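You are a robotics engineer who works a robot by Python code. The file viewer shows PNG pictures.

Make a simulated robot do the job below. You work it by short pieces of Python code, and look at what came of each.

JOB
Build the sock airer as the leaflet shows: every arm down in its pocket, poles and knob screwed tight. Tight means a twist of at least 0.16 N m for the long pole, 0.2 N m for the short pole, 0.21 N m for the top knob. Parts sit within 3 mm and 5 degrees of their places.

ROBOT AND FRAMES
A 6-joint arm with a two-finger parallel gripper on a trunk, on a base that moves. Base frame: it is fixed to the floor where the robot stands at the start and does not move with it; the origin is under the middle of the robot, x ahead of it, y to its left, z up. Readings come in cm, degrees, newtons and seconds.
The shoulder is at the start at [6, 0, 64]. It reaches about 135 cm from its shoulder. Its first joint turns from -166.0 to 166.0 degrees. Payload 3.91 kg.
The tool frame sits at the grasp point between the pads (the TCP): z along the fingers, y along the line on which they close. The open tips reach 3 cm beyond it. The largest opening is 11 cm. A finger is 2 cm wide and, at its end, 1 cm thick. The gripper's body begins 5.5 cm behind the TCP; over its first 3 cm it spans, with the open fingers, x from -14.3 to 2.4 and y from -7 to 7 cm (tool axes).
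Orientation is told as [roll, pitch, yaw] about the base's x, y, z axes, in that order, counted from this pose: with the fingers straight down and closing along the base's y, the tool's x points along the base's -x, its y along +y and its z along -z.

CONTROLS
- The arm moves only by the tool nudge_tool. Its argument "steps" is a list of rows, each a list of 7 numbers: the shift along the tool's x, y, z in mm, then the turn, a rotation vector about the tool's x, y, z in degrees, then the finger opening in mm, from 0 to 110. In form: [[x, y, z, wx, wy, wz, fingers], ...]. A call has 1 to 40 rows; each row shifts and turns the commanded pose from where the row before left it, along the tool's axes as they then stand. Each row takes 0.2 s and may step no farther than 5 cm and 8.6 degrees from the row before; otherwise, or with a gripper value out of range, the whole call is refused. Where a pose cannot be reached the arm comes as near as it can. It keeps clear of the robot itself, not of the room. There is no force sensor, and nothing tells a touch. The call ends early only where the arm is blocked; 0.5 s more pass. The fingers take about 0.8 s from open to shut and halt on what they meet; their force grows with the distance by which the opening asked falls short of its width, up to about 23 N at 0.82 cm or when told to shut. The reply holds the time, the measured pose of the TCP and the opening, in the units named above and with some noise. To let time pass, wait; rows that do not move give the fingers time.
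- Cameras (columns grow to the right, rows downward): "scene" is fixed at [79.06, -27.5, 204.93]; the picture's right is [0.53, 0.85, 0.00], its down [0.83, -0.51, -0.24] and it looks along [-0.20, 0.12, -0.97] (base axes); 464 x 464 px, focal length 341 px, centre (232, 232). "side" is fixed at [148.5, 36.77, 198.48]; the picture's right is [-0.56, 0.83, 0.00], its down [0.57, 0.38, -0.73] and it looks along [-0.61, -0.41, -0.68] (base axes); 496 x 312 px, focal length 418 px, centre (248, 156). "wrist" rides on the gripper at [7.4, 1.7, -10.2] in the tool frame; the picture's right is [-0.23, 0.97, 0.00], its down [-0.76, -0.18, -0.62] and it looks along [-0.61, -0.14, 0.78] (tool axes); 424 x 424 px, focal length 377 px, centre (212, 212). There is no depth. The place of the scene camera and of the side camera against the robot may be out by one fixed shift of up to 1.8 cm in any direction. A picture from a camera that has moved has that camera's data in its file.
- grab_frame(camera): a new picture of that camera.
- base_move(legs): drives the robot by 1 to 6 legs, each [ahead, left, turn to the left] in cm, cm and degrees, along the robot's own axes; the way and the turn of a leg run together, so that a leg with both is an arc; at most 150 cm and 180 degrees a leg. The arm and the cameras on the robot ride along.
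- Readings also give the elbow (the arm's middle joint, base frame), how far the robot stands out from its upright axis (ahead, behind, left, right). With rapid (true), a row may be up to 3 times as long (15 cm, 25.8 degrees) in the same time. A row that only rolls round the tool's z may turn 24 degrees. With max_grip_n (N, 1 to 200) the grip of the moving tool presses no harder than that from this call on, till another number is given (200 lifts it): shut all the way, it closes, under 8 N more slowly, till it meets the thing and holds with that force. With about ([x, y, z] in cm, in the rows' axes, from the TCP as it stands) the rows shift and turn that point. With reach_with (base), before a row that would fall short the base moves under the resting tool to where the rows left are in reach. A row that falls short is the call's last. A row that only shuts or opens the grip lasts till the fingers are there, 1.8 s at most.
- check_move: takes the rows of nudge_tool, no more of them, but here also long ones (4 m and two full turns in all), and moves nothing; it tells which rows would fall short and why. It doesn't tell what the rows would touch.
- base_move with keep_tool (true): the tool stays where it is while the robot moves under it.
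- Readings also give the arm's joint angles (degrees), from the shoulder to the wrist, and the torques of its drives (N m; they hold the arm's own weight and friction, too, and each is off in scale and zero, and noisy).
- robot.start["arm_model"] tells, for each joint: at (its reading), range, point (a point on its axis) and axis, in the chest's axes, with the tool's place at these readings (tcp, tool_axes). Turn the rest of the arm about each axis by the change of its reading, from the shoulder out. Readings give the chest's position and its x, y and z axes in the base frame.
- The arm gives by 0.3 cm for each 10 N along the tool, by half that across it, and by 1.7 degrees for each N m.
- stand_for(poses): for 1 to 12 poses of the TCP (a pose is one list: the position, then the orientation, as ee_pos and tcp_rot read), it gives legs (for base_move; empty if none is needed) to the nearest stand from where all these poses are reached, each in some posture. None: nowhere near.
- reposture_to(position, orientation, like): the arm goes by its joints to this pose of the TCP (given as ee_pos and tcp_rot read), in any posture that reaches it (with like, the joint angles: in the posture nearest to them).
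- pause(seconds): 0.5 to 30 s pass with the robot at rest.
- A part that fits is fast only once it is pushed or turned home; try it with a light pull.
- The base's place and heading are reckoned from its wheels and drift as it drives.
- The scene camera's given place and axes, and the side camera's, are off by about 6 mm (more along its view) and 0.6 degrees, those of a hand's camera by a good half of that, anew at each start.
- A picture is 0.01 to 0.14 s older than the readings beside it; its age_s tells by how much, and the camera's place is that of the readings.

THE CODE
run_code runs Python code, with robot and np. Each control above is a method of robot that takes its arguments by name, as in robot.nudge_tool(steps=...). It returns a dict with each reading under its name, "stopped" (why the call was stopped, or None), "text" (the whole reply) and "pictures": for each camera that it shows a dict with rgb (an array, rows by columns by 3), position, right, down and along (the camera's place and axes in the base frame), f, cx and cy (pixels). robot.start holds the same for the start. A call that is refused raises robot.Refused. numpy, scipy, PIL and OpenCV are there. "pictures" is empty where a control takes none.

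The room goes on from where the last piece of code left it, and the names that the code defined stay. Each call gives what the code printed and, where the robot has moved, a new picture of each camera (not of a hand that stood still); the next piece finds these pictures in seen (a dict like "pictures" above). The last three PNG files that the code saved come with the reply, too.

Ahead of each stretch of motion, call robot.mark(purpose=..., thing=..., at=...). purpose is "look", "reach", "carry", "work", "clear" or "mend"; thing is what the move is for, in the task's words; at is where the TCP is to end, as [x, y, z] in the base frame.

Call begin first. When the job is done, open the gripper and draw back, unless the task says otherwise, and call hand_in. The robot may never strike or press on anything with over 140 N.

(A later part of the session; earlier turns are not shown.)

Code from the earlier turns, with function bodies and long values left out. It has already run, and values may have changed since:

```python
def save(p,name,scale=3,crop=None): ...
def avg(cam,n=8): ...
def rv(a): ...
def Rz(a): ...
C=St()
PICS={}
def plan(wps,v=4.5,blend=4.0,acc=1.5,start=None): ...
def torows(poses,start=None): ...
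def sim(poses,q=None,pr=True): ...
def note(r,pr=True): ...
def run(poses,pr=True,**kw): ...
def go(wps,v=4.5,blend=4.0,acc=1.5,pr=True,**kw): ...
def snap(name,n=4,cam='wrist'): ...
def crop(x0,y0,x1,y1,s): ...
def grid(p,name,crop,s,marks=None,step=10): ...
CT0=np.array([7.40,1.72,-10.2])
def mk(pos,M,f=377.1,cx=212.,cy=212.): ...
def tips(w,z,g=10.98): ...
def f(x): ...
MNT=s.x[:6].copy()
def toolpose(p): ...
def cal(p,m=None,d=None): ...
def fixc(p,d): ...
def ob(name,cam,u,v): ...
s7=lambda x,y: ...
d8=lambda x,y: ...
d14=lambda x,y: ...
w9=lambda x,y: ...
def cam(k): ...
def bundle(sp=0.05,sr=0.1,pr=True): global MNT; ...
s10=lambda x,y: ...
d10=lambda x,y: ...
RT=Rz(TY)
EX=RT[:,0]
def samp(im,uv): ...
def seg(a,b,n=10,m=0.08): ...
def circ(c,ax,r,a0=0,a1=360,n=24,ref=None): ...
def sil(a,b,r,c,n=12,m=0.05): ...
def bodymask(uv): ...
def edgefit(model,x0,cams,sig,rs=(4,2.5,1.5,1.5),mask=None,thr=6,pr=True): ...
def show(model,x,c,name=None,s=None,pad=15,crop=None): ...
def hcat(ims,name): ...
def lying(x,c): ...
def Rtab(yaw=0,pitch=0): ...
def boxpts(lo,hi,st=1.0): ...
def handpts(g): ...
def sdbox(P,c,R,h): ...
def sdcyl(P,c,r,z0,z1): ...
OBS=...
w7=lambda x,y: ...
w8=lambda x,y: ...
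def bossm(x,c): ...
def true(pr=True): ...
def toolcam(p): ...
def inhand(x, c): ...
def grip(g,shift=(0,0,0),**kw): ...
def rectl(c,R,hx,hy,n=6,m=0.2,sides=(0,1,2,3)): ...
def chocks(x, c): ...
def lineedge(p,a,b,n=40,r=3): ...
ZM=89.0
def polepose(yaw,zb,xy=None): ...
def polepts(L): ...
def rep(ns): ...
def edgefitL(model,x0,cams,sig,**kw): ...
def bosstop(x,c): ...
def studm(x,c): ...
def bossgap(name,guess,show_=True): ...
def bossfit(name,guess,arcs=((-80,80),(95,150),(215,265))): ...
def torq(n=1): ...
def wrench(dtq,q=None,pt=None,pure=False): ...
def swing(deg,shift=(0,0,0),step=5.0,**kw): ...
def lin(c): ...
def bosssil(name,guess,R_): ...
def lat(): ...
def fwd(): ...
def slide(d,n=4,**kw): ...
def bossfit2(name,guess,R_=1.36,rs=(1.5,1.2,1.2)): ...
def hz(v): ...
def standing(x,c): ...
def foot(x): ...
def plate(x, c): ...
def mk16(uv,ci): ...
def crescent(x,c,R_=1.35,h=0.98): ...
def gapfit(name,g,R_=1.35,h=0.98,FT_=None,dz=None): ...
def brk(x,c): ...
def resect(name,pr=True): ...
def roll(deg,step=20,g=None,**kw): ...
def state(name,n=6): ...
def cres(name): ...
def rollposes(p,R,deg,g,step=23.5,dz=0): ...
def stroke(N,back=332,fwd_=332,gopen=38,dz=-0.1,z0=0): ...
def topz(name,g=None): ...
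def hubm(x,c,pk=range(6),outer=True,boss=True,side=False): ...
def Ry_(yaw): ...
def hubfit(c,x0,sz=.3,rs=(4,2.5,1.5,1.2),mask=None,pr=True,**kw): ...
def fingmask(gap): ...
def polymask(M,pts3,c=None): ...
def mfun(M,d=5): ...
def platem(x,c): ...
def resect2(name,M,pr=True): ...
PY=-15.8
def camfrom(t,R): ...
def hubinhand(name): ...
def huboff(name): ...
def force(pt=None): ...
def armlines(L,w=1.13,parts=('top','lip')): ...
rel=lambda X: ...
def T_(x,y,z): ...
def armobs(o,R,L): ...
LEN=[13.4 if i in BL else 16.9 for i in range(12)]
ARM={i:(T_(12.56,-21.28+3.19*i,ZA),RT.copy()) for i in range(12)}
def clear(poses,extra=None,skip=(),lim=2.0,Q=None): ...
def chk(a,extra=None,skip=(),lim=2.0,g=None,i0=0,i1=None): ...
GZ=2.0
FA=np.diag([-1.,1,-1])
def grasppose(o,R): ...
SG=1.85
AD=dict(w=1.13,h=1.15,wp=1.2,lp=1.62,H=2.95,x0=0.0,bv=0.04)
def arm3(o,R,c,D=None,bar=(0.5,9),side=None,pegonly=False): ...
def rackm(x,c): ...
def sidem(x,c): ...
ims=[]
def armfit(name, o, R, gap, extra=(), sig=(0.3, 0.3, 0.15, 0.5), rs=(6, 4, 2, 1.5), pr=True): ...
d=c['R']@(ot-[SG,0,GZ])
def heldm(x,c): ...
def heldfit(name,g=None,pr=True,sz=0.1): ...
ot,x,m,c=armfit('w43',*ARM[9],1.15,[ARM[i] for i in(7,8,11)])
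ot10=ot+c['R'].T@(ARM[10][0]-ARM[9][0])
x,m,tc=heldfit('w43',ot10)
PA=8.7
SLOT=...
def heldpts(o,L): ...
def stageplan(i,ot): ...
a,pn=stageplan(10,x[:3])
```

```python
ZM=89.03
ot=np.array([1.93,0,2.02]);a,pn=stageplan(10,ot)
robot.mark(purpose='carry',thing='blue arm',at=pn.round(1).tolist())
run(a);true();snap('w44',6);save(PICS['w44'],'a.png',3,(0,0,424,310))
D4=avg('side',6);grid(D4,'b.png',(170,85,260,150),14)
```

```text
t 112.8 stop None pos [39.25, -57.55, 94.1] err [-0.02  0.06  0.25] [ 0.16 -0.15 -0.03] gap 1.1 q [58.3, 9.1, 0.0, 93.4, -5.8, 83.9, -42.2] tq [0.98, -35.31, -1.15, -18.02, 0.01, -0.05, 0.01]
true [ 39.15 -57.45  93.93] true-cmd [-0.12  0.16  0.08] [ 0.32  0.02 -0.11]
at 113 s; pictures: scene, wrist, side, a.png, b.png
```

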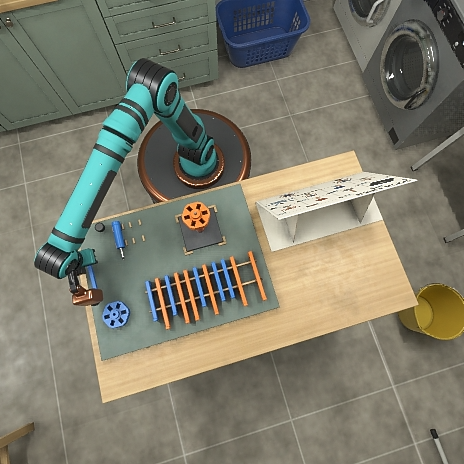

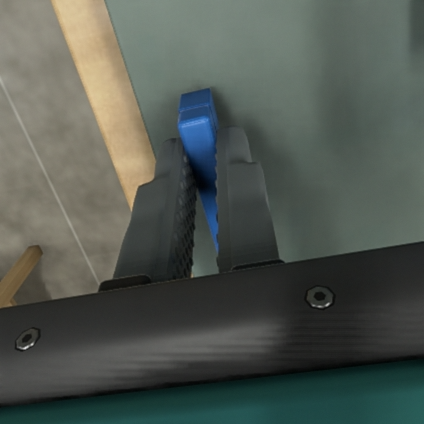

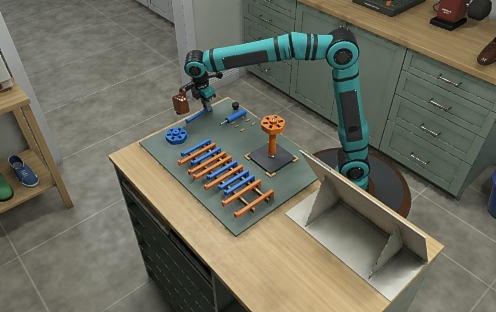

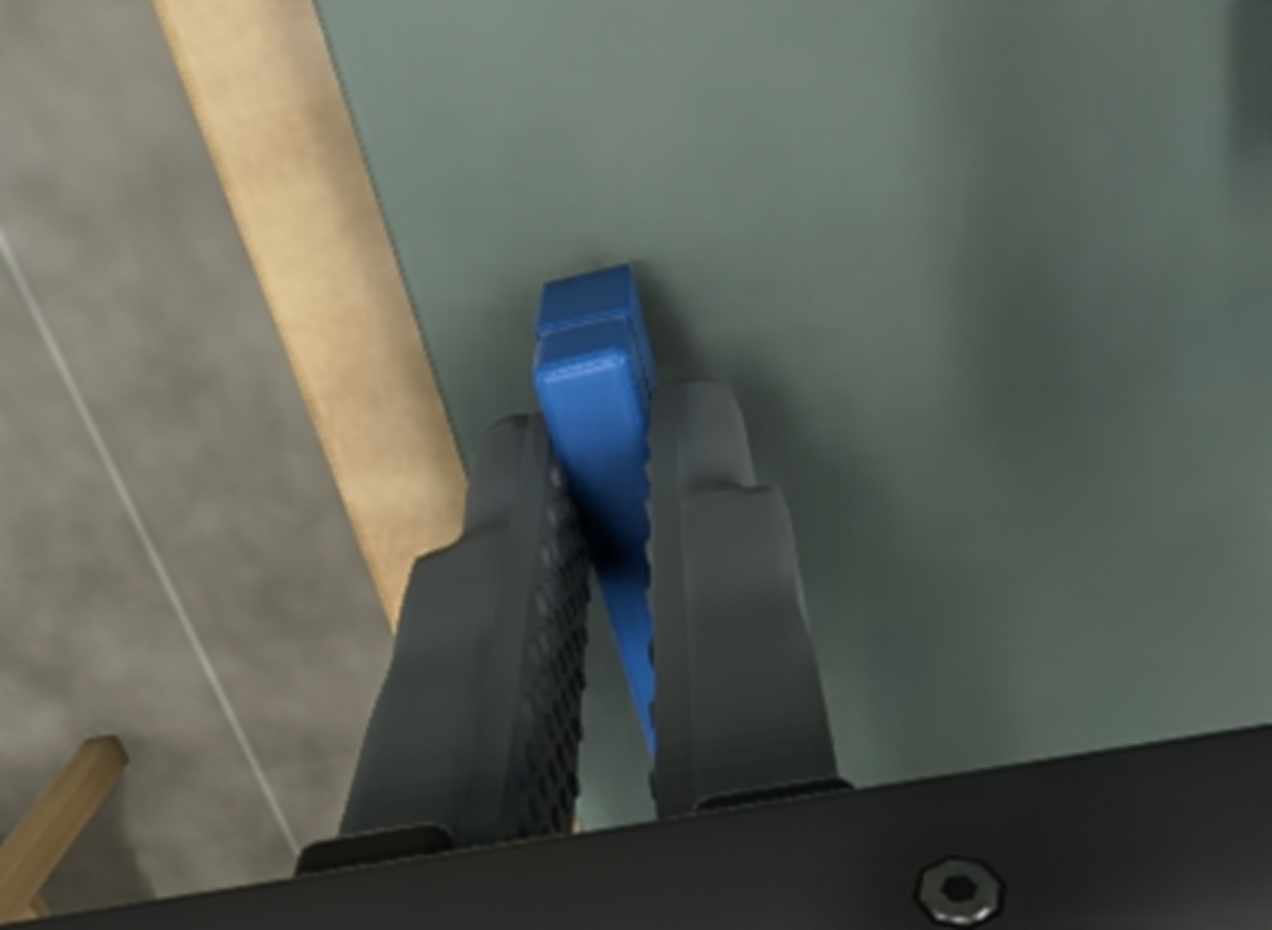

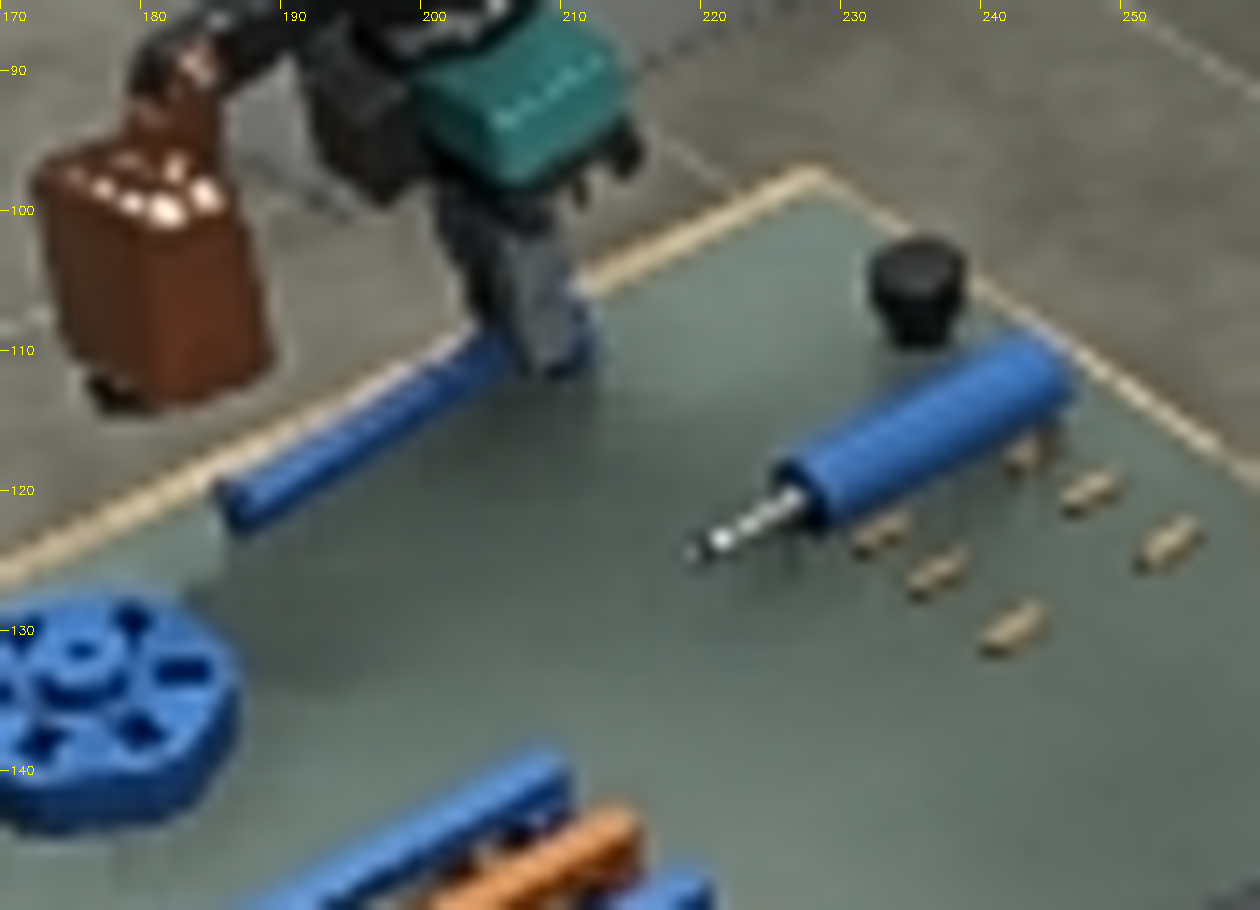

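```python
p=C.p+[0,0,-0.12];run([(p,C.R,0),(p,C.R,22)]);true();snap('w45',6)
x,m,tc=heldfit('w44',ot,sz=.001);x2,m,tc2=heldfit('w45',ot,sz=.3)
hcat([show(m,x,tc,None,s=6,crop=(140,70,260,280)),show(m,x2,tc2,None,s=6,crop=(140,70,260,280))],'a.png')
```

```text
t 113.7 stop None pos [39.28, -57.57, 93.76] err [0.01 0.04 0.03] [ 0.26 -0.17 -0.05] gap 2.2 q [58.3, 9.2, 0.0, 93.4, -5.7, 83.8, -42.2] tq [-0.52, -34.03, -1.73, -19.05, -0.15, 0.16, 0.02]
true [ 39.27 -57.65  93.73] true-cmd [ 0.   -0.05  0.01] [ 0.34  0.06 -0.15]
fit [ 1.929 -0.014  2.02   0.1    0.005] n 32 medres 0.22 inl 0.84
fit [ 1.972  0.013  2.164  0.063 -0.009] n 33 medres 0.19 inl 0.94
at 114 s; pictures: scene, wrist, side, a.png
```

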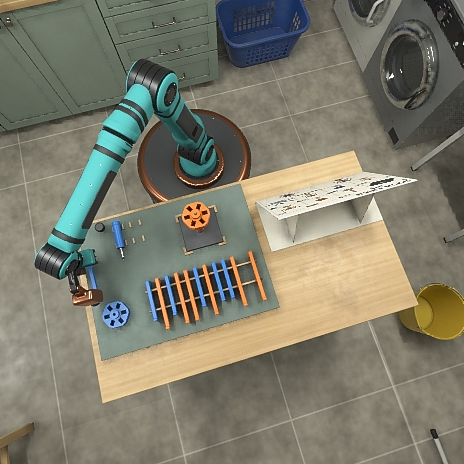

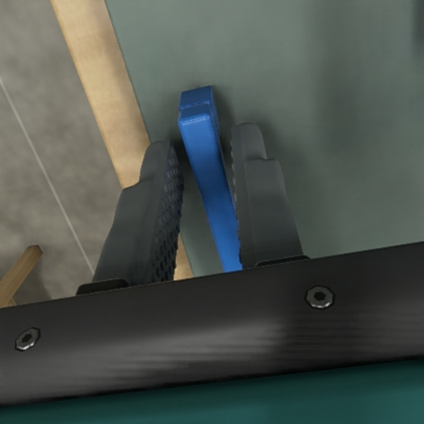

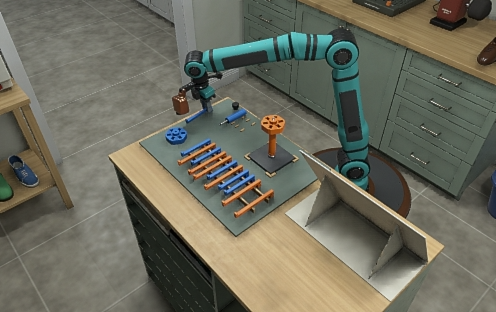

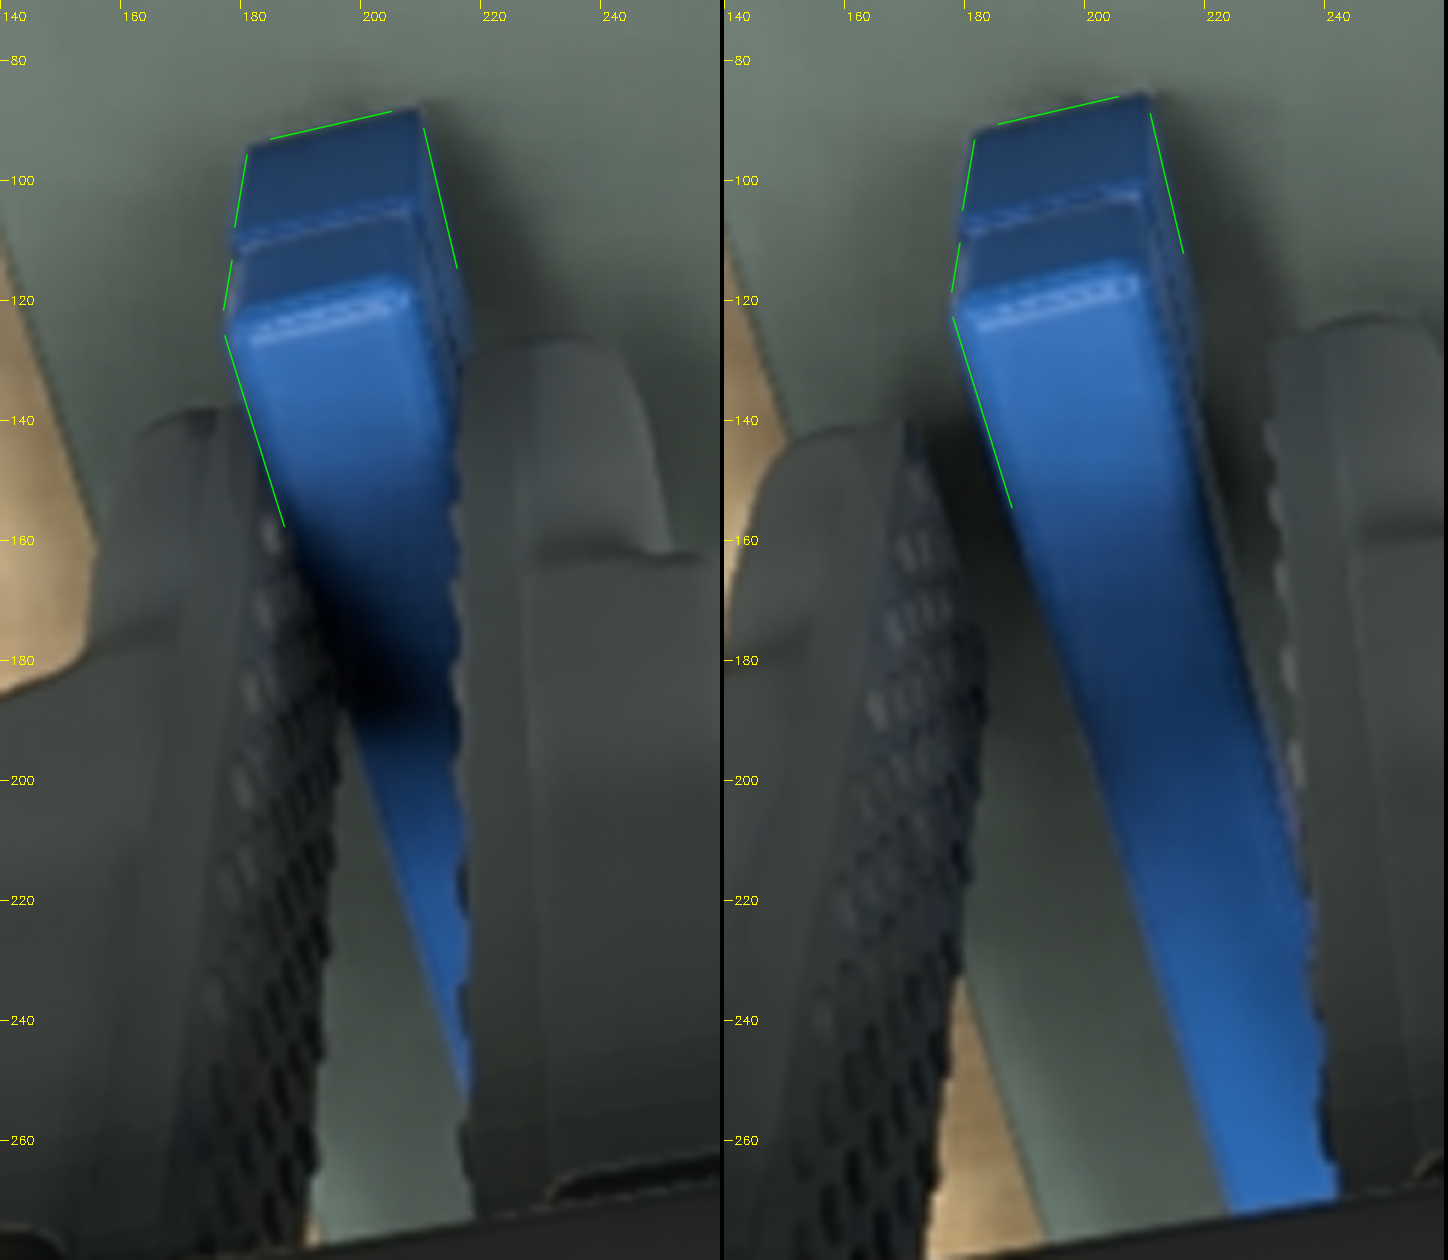

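```python
INRACK=set(range(12))-{10};cnt=[46]
def nm(): cnt[0]+=1;return 'w%d'%cnt[0]
def record(i,name,ot):
    c=cal(PICS[name]);x,m,tc=heldfit(name,ot,sz=.2,pr=False)
    ARM[i]=(c['t']+c['R']@x[:3],c['R']@FA);OBS['a%d'%i]=armobs(*ARM[i],LEN[i]);print('laid',i,rel(ARM[i][0]),'in tool',x.round(2))
record(10,'w45',ot)
def fetch(i,wps,blend,thing):
    pg,Rg=grasppose(*ARM[i])
    a=chk(plan(wps+[(pg+EX*0.35+[0,0,5.2],Rg,22),(pg+EX*0.35+[0,0,1.8],Rg,22)],v=4.6,acc=1.4,blend=blend),lim=0.9)
    robot.mark(purpose='reach',thing=thing,at=pg.round(1).tolist())
    run(a);return take(i)
def take(i,nb=None,sz=.15):
    true(False);k=nm();snap(k,5)
    nb=[j for j in INRACK if j!=i and -3<=j-i<=2] if nb is None else nb
    ot,x,m,c=armfit(k,*ARM[i],2.25,[ARM[j] for j in nb],sig=(.3,.3,sz,.5),rs=(9,6,4,2,1.5));print('in tool',ot.round(2))
    C.im=show(m,x,c,None,s=3,crop=(60,40,340,280))
    d=c['R']@(ot-[SG,0,GZ]);dv=C.R[:,2]*(d@C.R[:,2]);dh=d-dv
    assert np.linalg.norm(dh)<0.8 and abs(np.linalg.norm(dv)-1.9)<0.6,d
    run([(C.p+dh*0.8+dv*0.3,C.R,22),(C.p+dh*0.8+dv*0.75,C.R,22),(C.p+dh*0.8+dv,C.R,22),(C.p+dh*0.8+dv,C.R,0)])
    assert 1.0<C.r['finger_gap']<1.25
    true(False);k=nm();snap(k,6);INRACK.discard(i);del OBS['a%d'%i]
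    x,m,tc=heldfit(k,[SG,0,GZ],sz=.02);C.im2=show(m,x,tc,None,s=5,crop=(140,60,260,200));return x[:3]
def stage(i,ot):
    a,pn=stageplan(i,ot);chk(a,heldpts(ot,13.4),g=11,i0=1,skip=('table',),lim=1.0)
    robot.mark(purpose='carry',thing='blue arm',at=pn.round(1).tolist())
    run(a+[(a[-1][0],a[-1][1],22)]);true(False);k=nm();snap(k,5);record(i,k,ot)
for k in SLOT: SLOT[k]=(SLOT[k][0]-[0,0,0.25],SLOT[k][1])
def fromslot():
    r0=rel(C.p);w=[(C.p-C.R[:,2]*3.8,C.R,22)];b=[1.6]
    return w,b
w,b=fromslot();ot=fetch(8,w+[(T_(15,-13,99.5),Rtab(0,2),22)],b+[10,2],'blue arm');im1=C.im;im2=C.im2
stage(8,ot);hcat([im1,im2],'a.png')
```

```text
laid 10 [ -1.06 -38.81  91.91] in tool [ 1.98  0.01  2.15  0.07 -0.01]
sim 14 ok True min [ 18.8   1.5   0.   89.7  -5.9  78.4 -42.1] max [ 58.    9.6   0.  100.   -0.   87.2  -3.7] end [ 18.8   1.7   0.  100.   -0.   78.4  -3.7] maxstep 4.200000000000003
clear {('fing', 'a10'): (0.75, 0)}
t 116.9 stop None pos [63.72, -19.37, 96.12] err [0.16 0.21 0.02] [-0.02  0.32  0.1 ] gap 2.2 q [18.6, 1.3, 0.0, 100.0, -0.1, 78.8, -3.6] tq [0.75, -27.71, -0.76, -19.61, 0.11, -0.13, -0.03]
fit [ 0.291  0.185 -0.223  0.097] n 150 medres 0.22 inl 0.82
in tool [1.92 0.08 4.08]
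t 118.3 stop None pos [63.5, -19.39, 94.17] err [-0.02  0.12  0.15] [-0.25 -0.14  0.1 ] gap 1.13 q [18.6, 1.3, 0.0, 102.2, -0.2, 76.3, -3.6] tq [-0.53, -27.4, -0.67, -18.63, -0.07, -0.26, 0.05]
fit [ 1.761 -0.041  2.001  0.197  0.018] n 32 medres 0.14 inl 0.78
sim 15 ok True min [ 18.8   1.8   0.   91.9  -5.8  77.5 -40.6] max [ 56.4   7.6   0.  100.7  -0.   87.7  -3.7] end [ 56.4   7.6   0.   95.9  -5.8  83.1 -40.3] maxstep 3.9000000000000004
clear {('fing', 'a10'): (0.71, 13)}
t 121.8 stop None pos [40.08, -54.72, 93.73] err [0.2  0.   0.12] [0.27 0.24 0.37] gap 2.24 q [56.4, 7.3, 0.0, 95.7, -5.8, 83.6, -40.7] tq [-0.79, -33.48, -1.05, -18.46, -0.09, 0.1, -0.01]
laid 8 [ -0.92 -36.08  91.94] in tool [ 1.71 -0.18  2.1   0.12 -0.04]
at 122 s; pictures: scene, wrist, side, a.png
```

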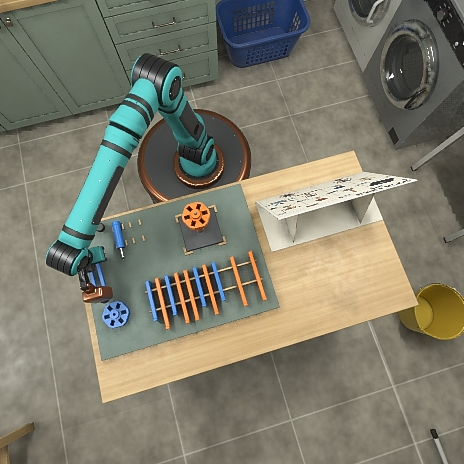

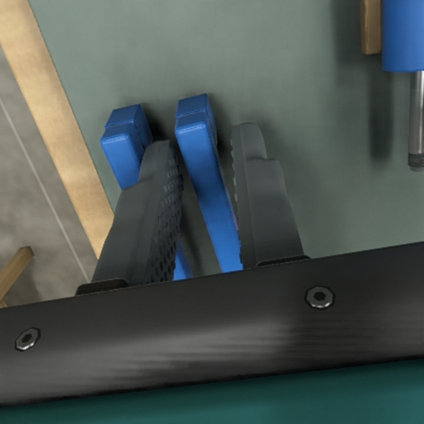

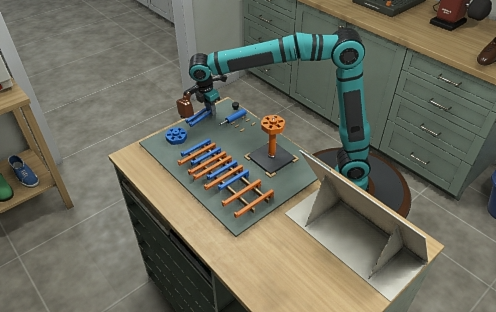

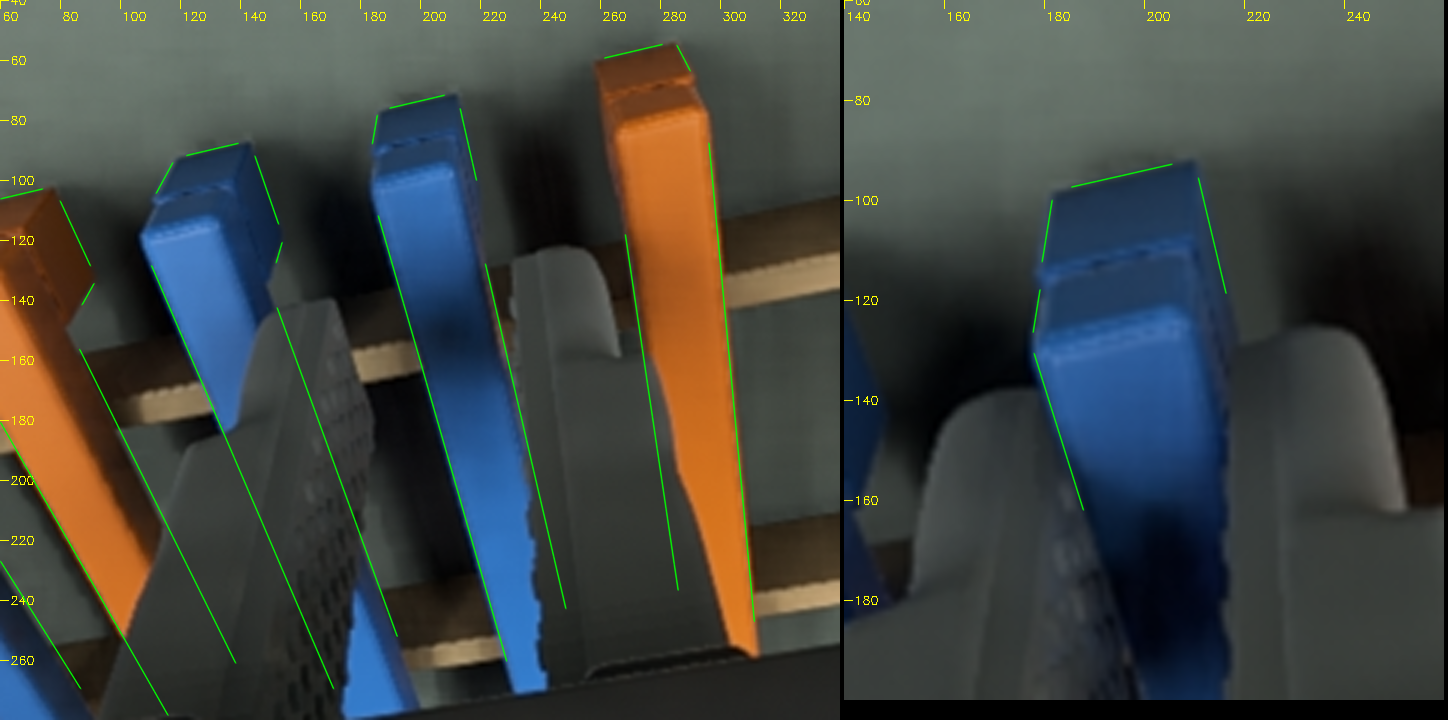

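```python
w,b=fromslot();ot=fetch(7,w+[(T_(15,-13,99.5),Rtab(0,2),22)],b+[10,2],'blue arm');im1=C.im;im2=C.im2
stage(7,ot);hcat([im1,im2],'a.png')
```

```text
sim 13 ok True min [ 21.8   1.8   0.   92.3  -5.7  78.4 -40.3] max [56.3  7.6  0.  99.7 -0.  86.7 -6.7] end [21.8  1.9  0.  99.7 -0.  78.4 -6.7] maxstep 3.900000000000002
clear {('fing', 'a10'): (0.4, 0), ('fing', 'a8'): (0.45, 0)}
t 124.9 stop None pos [62.76, -22.57, 96.32] err [0.03 0.09 0.22] [0.05 0.19 0.3 ] gap 2.24 q [21.8, 1.5, 0.0, 99.7, -0.1, 78.9, -6.9] tq [-0.33, -28.32, -0.99, -19.42, 0.16, -0.2, -0.01]
fit [ 0.214  0.087 -0.053  0.158] n 176 medres 0.25 inl 0.84
in tool [1.88 0.2  4.11]
t 126.4 stop None pos [62.77, -22.41, 94.17] err [0.03 0.09 0.18] [0.05 0.19 0.3 ] gap 1.12 q [21.6, 1.8, 0.0, 101.5, -0.1, 76.7, -6.7] tq [0.7, -26.85, -1.37, -17.63, 0.13, 0.15, 0.04]
fit [ 1.85  -0.028  1.999  1.198 -0.004] n 32 medres 0.14 inl 0.88
sim 14 ok True min [ 21.6   2.1   0.   93.1  -5.5  77.5 -38.6] max [ 54.4   5.9   0.  100.4  -0.   87.5  -6.5] end [ 54.4   5.9   0.   97.9  -5.5  82.9 -38.3] maxstep 3.8000000000000007
clear {('fing', 'a8'): (0.85, 12)}
t 129.9 stop None pos [40.84, -51.94, 93.73] err [0.13 0.02 0.14] [ 0.29 -0.08  0.05] gap 2.21 q [54.5, 5.5, 0.0, 97.9, -5.2, 83.2, -38.4] tq [0.2, -32.09, -0.97, -18.16, 0.03, -0.08, 0.01]
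laid 7 [ -0.77 -33.04  91.91] in tool [ 1.81 -0.14  2.11  0.14 -0.  ]
at 130 s; pictures: scene, wrist, side, a.png
```

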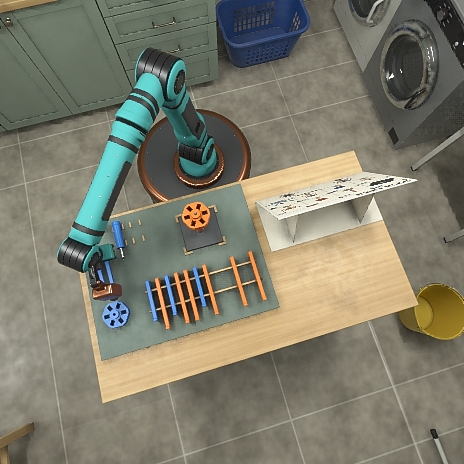

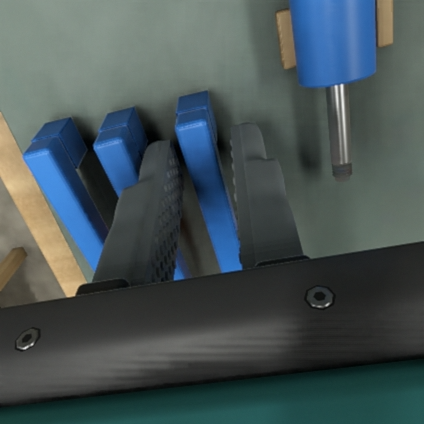

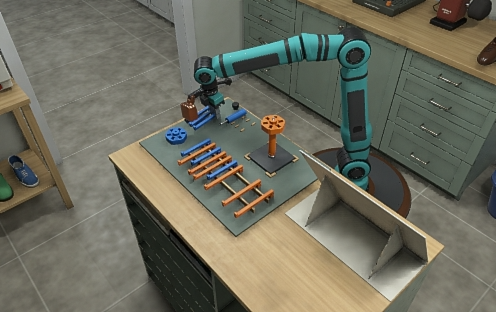

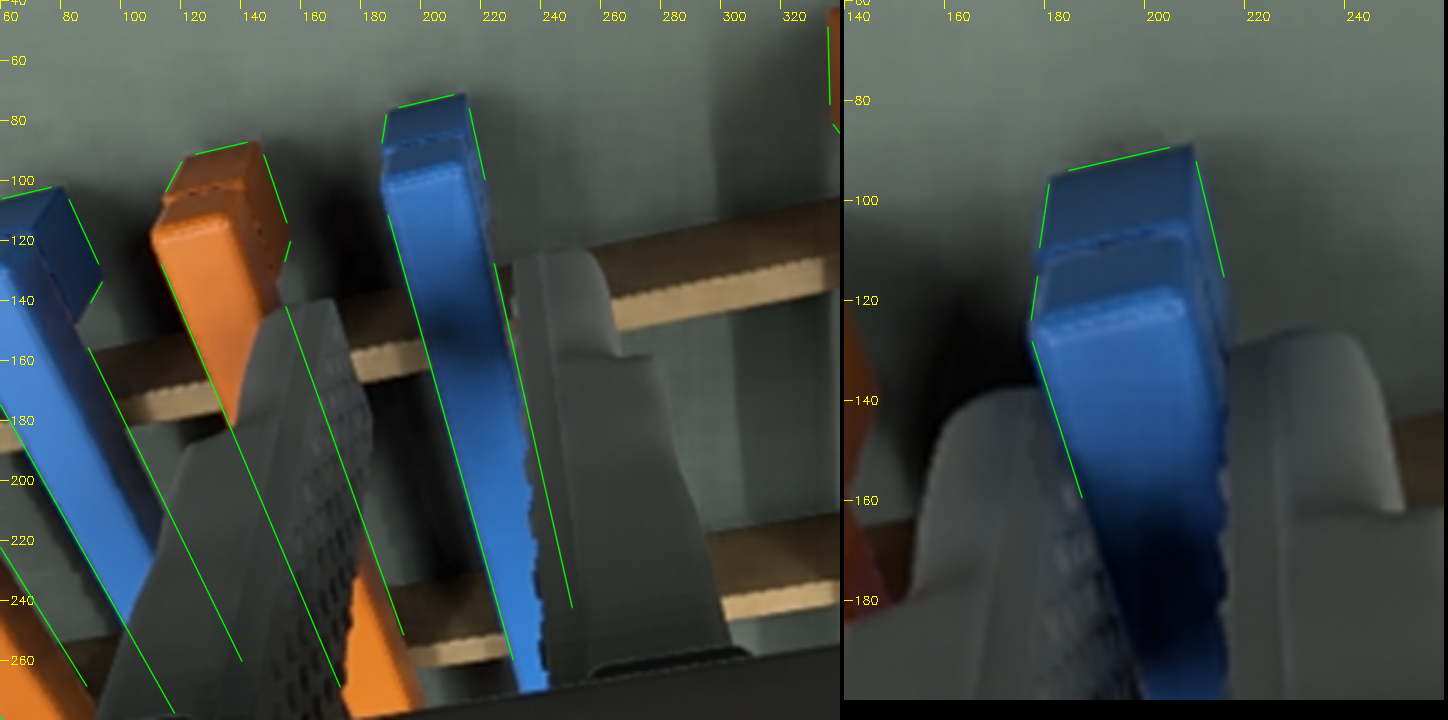

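```python
for k in(5,2): SLOT[k]=(SLOT[k][0]-EX*0.4+[0,0,0.05],SLOT[k][1])
OBS['rail']=lambda P:np.minimum(sdbox(P,T_(15.83,-3.75,90.1),RT,np.array([0.3,19.2,1.05])),sdbox(P,T_(22.27,-3.75,90.1),RT,np.array([0.3,19.2,1.05])))
w,b=fromslot();ot=fetch(5,w,b+[3],'blue arm');im1=C.im
stage(5,ot)
w,b=fromslot();ot=fetch(2,w,b+[2],'blue arm');im2=C.im
stage(2,ot);hcat([im1,im2],'a.png')
```

```text
sim 11 ok True min [ 27.7   2.3   0.   94.5  -5.5  78.5 -38.4] max [ 54.3   5.9   0.   98.5  -0.   86.5 -12.6] end [ 27.7   3.    0.   98.5  -0.   78.5 -12.6] maxstep 3.900000000000002
clear {('fing', 'a8'): (0.43, 0), ('fing', 'a7'): (0.54, 0)}
t 132.5 stop None pos [61.18, -28.69, 96.39] err [0.11 0.13 0.29] [0.05 0.19 0.1 ] gap 2.21 q [27.5, 2.6, 0.0, 98.4, 0.1, 79.1, -12.5] tq [1.14, -29.28, -1.12, -19.17, 0.08, -0.1, 0.0]
fit [ 0.25   0.04  -0.366 -0.002] n 152 medres 0.23 inl 0.82
in tool [ 1.97 -0.03  4.24]
t 133.9 stop None pos [61.01, -28.68, 94.22] err [0.05 0.14 0.36] [0.15 0.17 0.1 ] gap 1.12 q [27.6, 2.7, 0.0, 100.6, 0.1, 76.8, -12.7] tq [1.34, -29.27, -1.01, -18.91, 0.03, 0.02, 0.1]
fit [ 1.797 -0.046  2.004  0.145  0.015] n 32 medres 0.18 inl 0.91
sim 10 ok True min [ 27.6   3.1   0.   84.8  -4.3  77.5 -29.3] max [ 44.7  13.6   0.   99.4  -0.   89.7 -12.5] end [ 44.7  13.6   0.   88.2  -4.3  85.8 -29. ] maxstep 3.5999999999999996
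clear {('held', 'bhub'): (0.43, 8)}
t 137.2 stop None pos [54.73, -50.45, 93.94] err [-0.01 -0.01  0.29] [0.24 0.14 0.27] gap 2.22 q [44.8, 13.0, 0.0, 88.3, -4.2, 86.3, -29.4] tq [0.14, -38.92, -1.7, -18.44, 0.06, 0.11, 0.06]
laid 5 [ 12.23 -27.85  91.87] in tool [ 1.67 -0.03  2.34  0.1  -0.  ]
sim 7 ok True min [ 35.9   5.5   0.   84.7  -4.3  79.  -29.1] max [ 44.7  13.6   0.   95.4  -0.   89.2 -20.8] end [ 35.9   5.6   0.   95.4  -0.   79.  -20.8] maxstep 2.8000000000000007
clear {('fing', 'a5'): (0.66, 0)}
t 139.1 stop None pos [58.73, -38.15, 96.36] err [ 0.15 -0.09  0.26] [-0.03 -0.1   0.4 ] gap 2.22 q [35.9, 5.2, 0.0, 95.3, 0.1, 79.2, -21.2] tq [0.72, -31.79, -1.69, -19.29, 0.08, -0.1, 0.08]
fit [ 0.225 -0.026 -0.174 -0.028] n 170 medres 0.24 inl 0.87
in tool [2.11 0.08 4.24]
t 140.5 stop None pos [58.42, -37.66, 94.12] err [0.03 0.28 0.26] [ 0.1  -0.03  0.4 ] gap 1.12 q [35.9, 5.0, 0.0, 98.0, 0.1, 76.8, -21.2] tq [-0.02, -29.91, -1.29, -18.28, 0.03, -0.07, -0.03]
fit [ 1.774 -0.004  2.001  0.053  0.031] n 29 medres 0.36 inl 0.69
sim 8 ok True min [ 35.8   5.6   0.   86.6  -4.   77.7 -27.3] max [ 42.8  12.2   0.   96.6  -0.   89.2 -20.7] end [ 42.8  12.2   0.   90.   -4.   85.5 -27.1] maxstep 3.200000000000003
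clear {('fing', 'rail'): (0.75, 6), ('fing', 'a5'): (0.62, 6)}
t 142.8 stop None pos [55.59, -47.38, 93.96] err [0.13 0.3  0.31] [-0.04  0.22  0.22] gap 2.22 q [42.7, 11.6, 0.0, 90.1, -4.2, 86.0, -27.2] tq [-0.26, -37.15, -0.72, -19.47, -0.02, 0.18, 0.04]
laid 2 [ 12.34 -24.88  92.2 ] in tool [1.58 0.01 2.12 0.09 0.01]
at 143 s; pictures: scene, wrist, side, a.png
```

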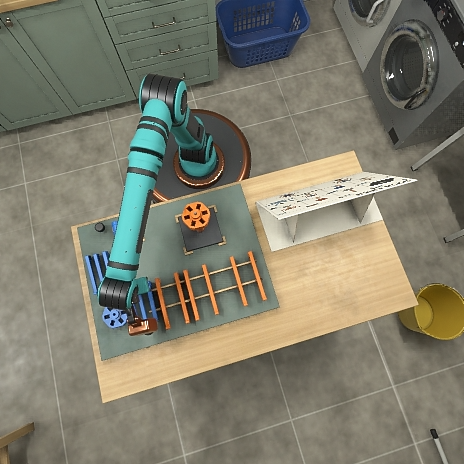

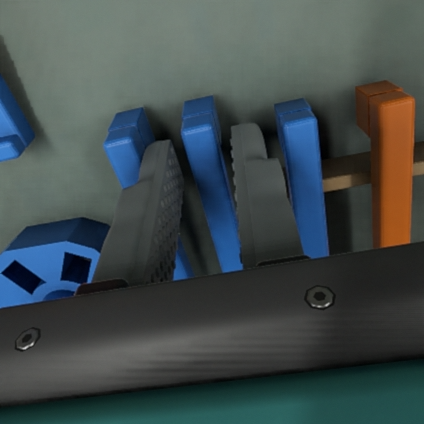

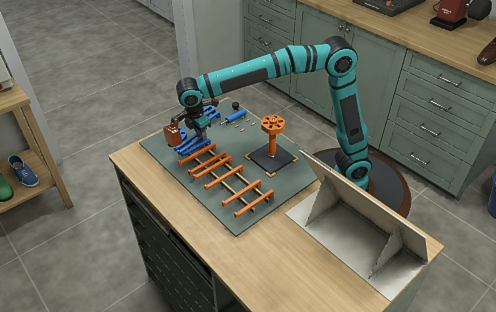

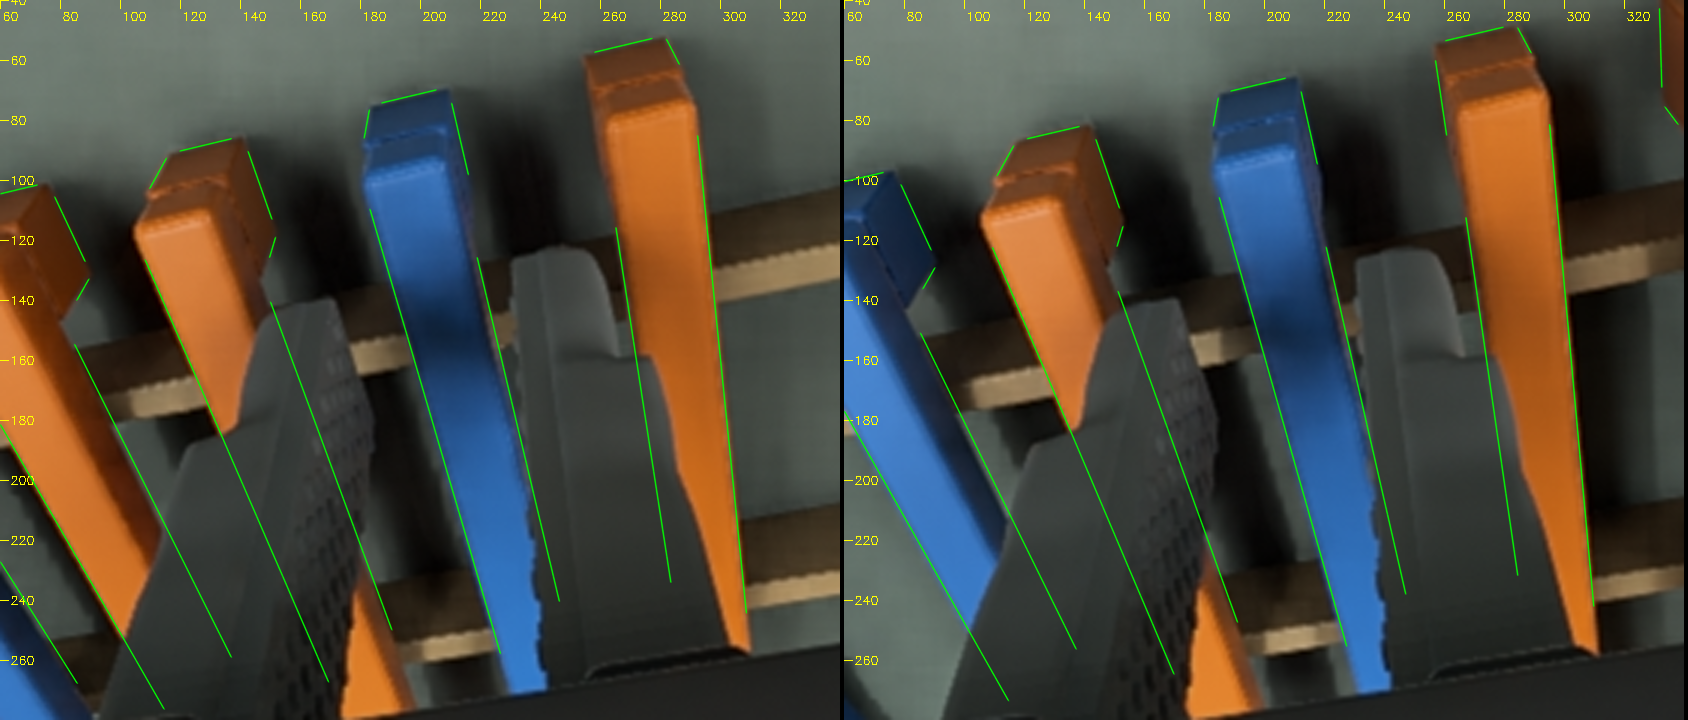

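```python
HUB1=dict(c=np.array([48.22,-19.84,106.67]),yaw=PY+30,R=np.eye(3));HT=2.9;RPEG=1.94
def pockpose(Hb,ang,ot,hover):
    R=Rz(PY+ang);o=Hb['c']+R@[RPEG,0,AD['h']+hover];Rt=R@FA;return o-Rt@ot,Rt
def carry(i,ang,ot,Hb,wps=None,blend=None,thing='orange arm',zup=None,lim=1.6):
    pn,Rn=pockpose(Hb,ang,ot,HT-AD['h']+0.55);r0=rel(C.p);rn=rel(pn)
    if wps is None:
        zup=zup or pn[2]+2.2
        wps=[(C.p+[0,0,5]+EX*0.4,C.R,0),(T_(r0[0]-0.5,r0[1]*0.6+rn[1]*0.1,zup),Rtab(np.clip(ang*0.15,-20,12)),0),(T_(rn[0]*0.7+2.5,rn[1]*0.8+r0[1]*0.05,zup),Rtab(ang*0.62),0),(pn+[0,0,1.9],Rn@rv([0,0,np.sign(ang)*4]),0)];blend=[2.5,7,10,2]
    a=chk(plan(wps+[(pn,Rn,0)],v=4.6,acc=1.3,blend=blend),heldpts(ot,LEN[i]),g=11,i0=1,lim=lim)
    return a,pn
w,b=fromslot();ot=fetch(3,w,b+[2],'orange arm');im1=C.im
k='w%d'%cnt[0];o2,x,m,c=armfit(k,*ARM[4],1.15,[ARM[j] for j in(0,1,6)]);print('z by neighbours',o2.round(2))
ot=heldfit(k,[ot[0],0,o2[2]],sz=.02)[0][:3]
a,pn=carry(3,-90,ot,HUB1)
```

```text
sim 7 ok True min [ 33.2   4.5   0.   86.5  -4.   78.8 -27.1] max [ 42.7  12.2   0.   96.6  -0.   88.9 -18.1] end [ 33.2   4.6   0.   96.6  -0.   78.8 -18.1] maxstep 3.0999999999999943
clear {('fing', 'rail'): (0.9, 0), ('fing', 'a5'): (0.43, 0), ('fing', 'a2'): (0.41, 0)}
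t 145.0 stop None pos [59.37, -34.57, 96.38] err [-0.04  0.41  0.28] [-0.12 -0.07  0.3 ] gap 2.22 q [33.0, 3.8, 0.0, 96.9, 0.1, 79.0, -18.2] tq [-0.43, -30.25, -0.91, -18.8, 0.09, -0.13, 0.08]
fit [ 0.262 -0.014 -0.208 -0.018] n 121 medres 0.19 inl 0.82
in tool [ 1.82 -0.28  4.16]
t 146.4 stop None pos [59.45, -35.05, 94.41] err [0.07 0.15 0.47] [0.  0.  0.3] gap 1.1 q [33.3, 4.4, 0.0, 98.4, 0.2, 77.0, -18.6] tq [0.23, -30.42, -0.7, -19.19, 0.05, -0.05, 0.04]
fit [ 2.011e+00 -3.600e-02  2.002e+00  1.700e-02  1.000e-03] n 33 medres 0.4 inl 0.64
fit [ 0.201 -0.002 -0.079 -0.052] n 92 medres 0.26 inl 0.76
z by neighbours [2.02 3.31 2.08]
fit [ 1.880e+00 -4.300e-02  2.083e+00  2.208e+00 -1.000e-03] n 32 medres 0.17 inl 0.78
sim 17 ok True min [ 29.  -10.8   0.   81.1  -0.   77.9 -18.3] max [33.4  4.9  0.  97.2 -0.  97.3 76.1] end [ 29.7 -10.8   0.   95.5  -0.   95.2  76.1] maxstep 8.200000000000001
clear {('held', 'hub1'): (0.52, 15)}
at 146 s; pictures: scene, wrist, side
```

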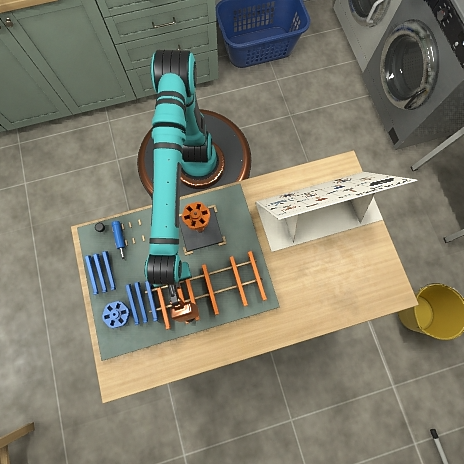

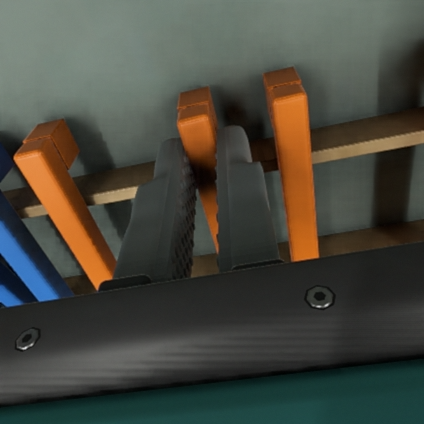

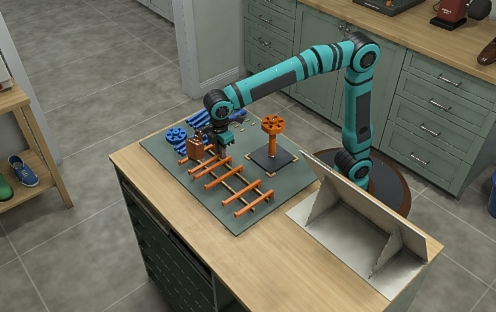

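```python
snap(k,12)
def heldfit(name,g=None,pr=True,sz=0.1):
    tc=toolcam(PICS[name]);g=np.array([SG,0,GZ] if g is None else g,float);g[1]=0
    x=edgefitL(heldm,np.r_[g,0,0],[tc],[.3,.1,sz,.002,.002],rs=(5,3,2,1.5),thr=0.3,pr=pr)
    return x,heldm,tc
x,m,tc=heldfit(k,[2.0,0,2.08],sz=.002)
t2=dict(tc);t2['rgb']=255*(tc['rgb']/255)**0.6
hcat([show(m,x,t2,None,s=10,crop=(165,75,230,165)),grid(t2,None,(165,75,230,165),10)],'a.png')
```

```text
fit [ 1.984 -0.019  2.08   0.    -0.   ] n 32 medres 0.41 inl 0.66
at 146 s; pictures: a.png
```

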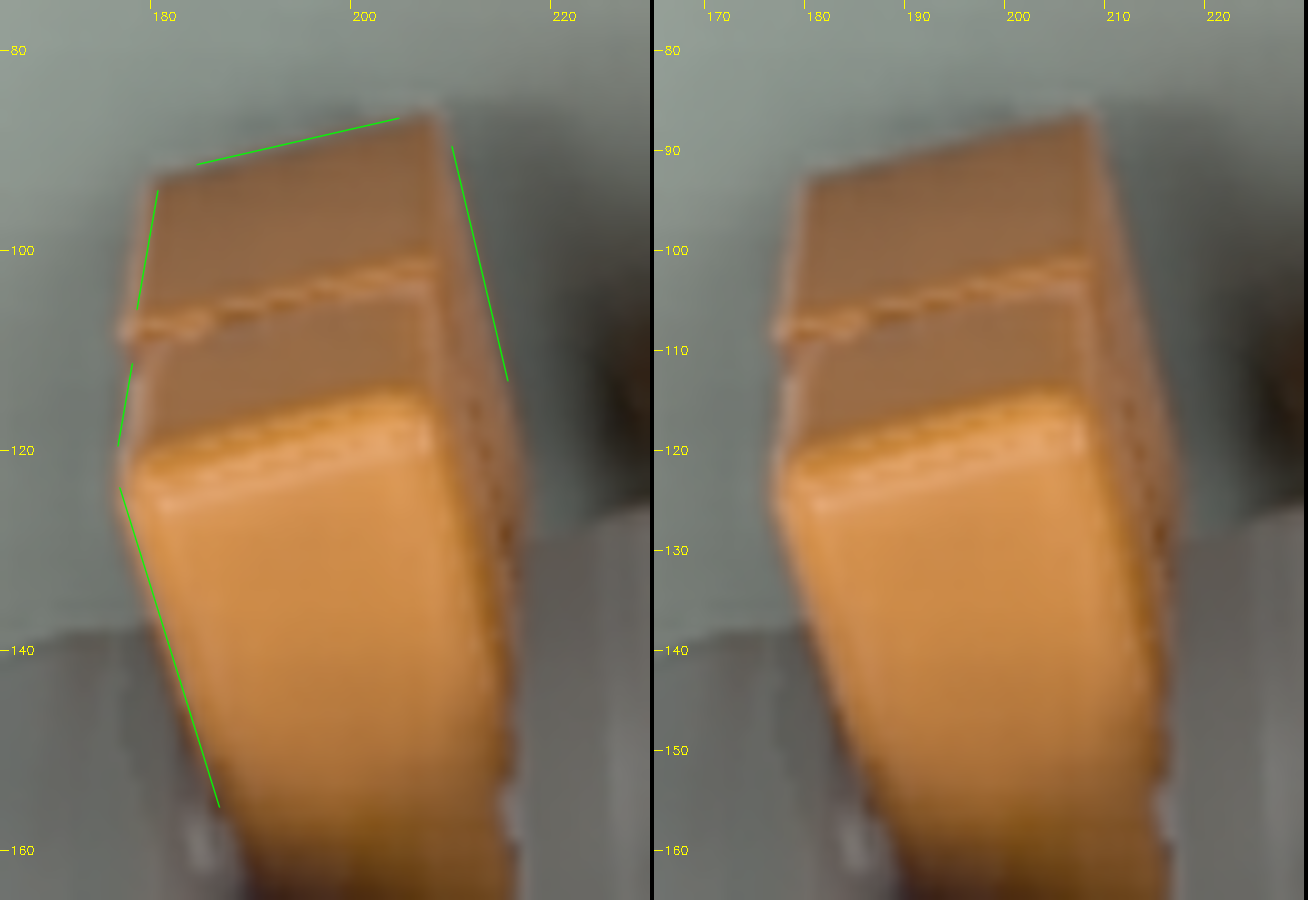

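```python
import inspect
print(AD, FA, MNT, CT0, list(PICS.keys())[-12:])
from PIL import Image
p=avg('wrist',2);s=avg('scene',2);d=avg('side',2)
Image.fromarray(p['rgb'].astype(np.uint8)).resize((848,848)).save('w.png')
Image.fromarray(s['rgb'].astype(np.uint8)).resize((928,928)).save('s.png')
Image.fromarray(d['rgb'].astype(np.uint8)).resize((992,624)).save('d.png')
```

```text
{'w': 1.18, 'h': 1.17, 'wp': 1.19, 'lp': 1.6, 'H': 2.72, 'x0': 0.0, 'bv': 0.04} [[-1.  0.  0.]
 [ 0.  1.  0.]
 [ 0.  0. -1.]] [-0.20970076  0.199441    0.18861813  0.2025278  -0.07073869 -0.06051731] [  7.4    1.72 -10.2 ] ['w49', 'w50', 'w51', 'w52', 'w53', 'w54', 'w55', 'w56', 'w57', 'w58', 'w59', 'w60']
at 146 s; pictures: w.png, s.png, d.png
```

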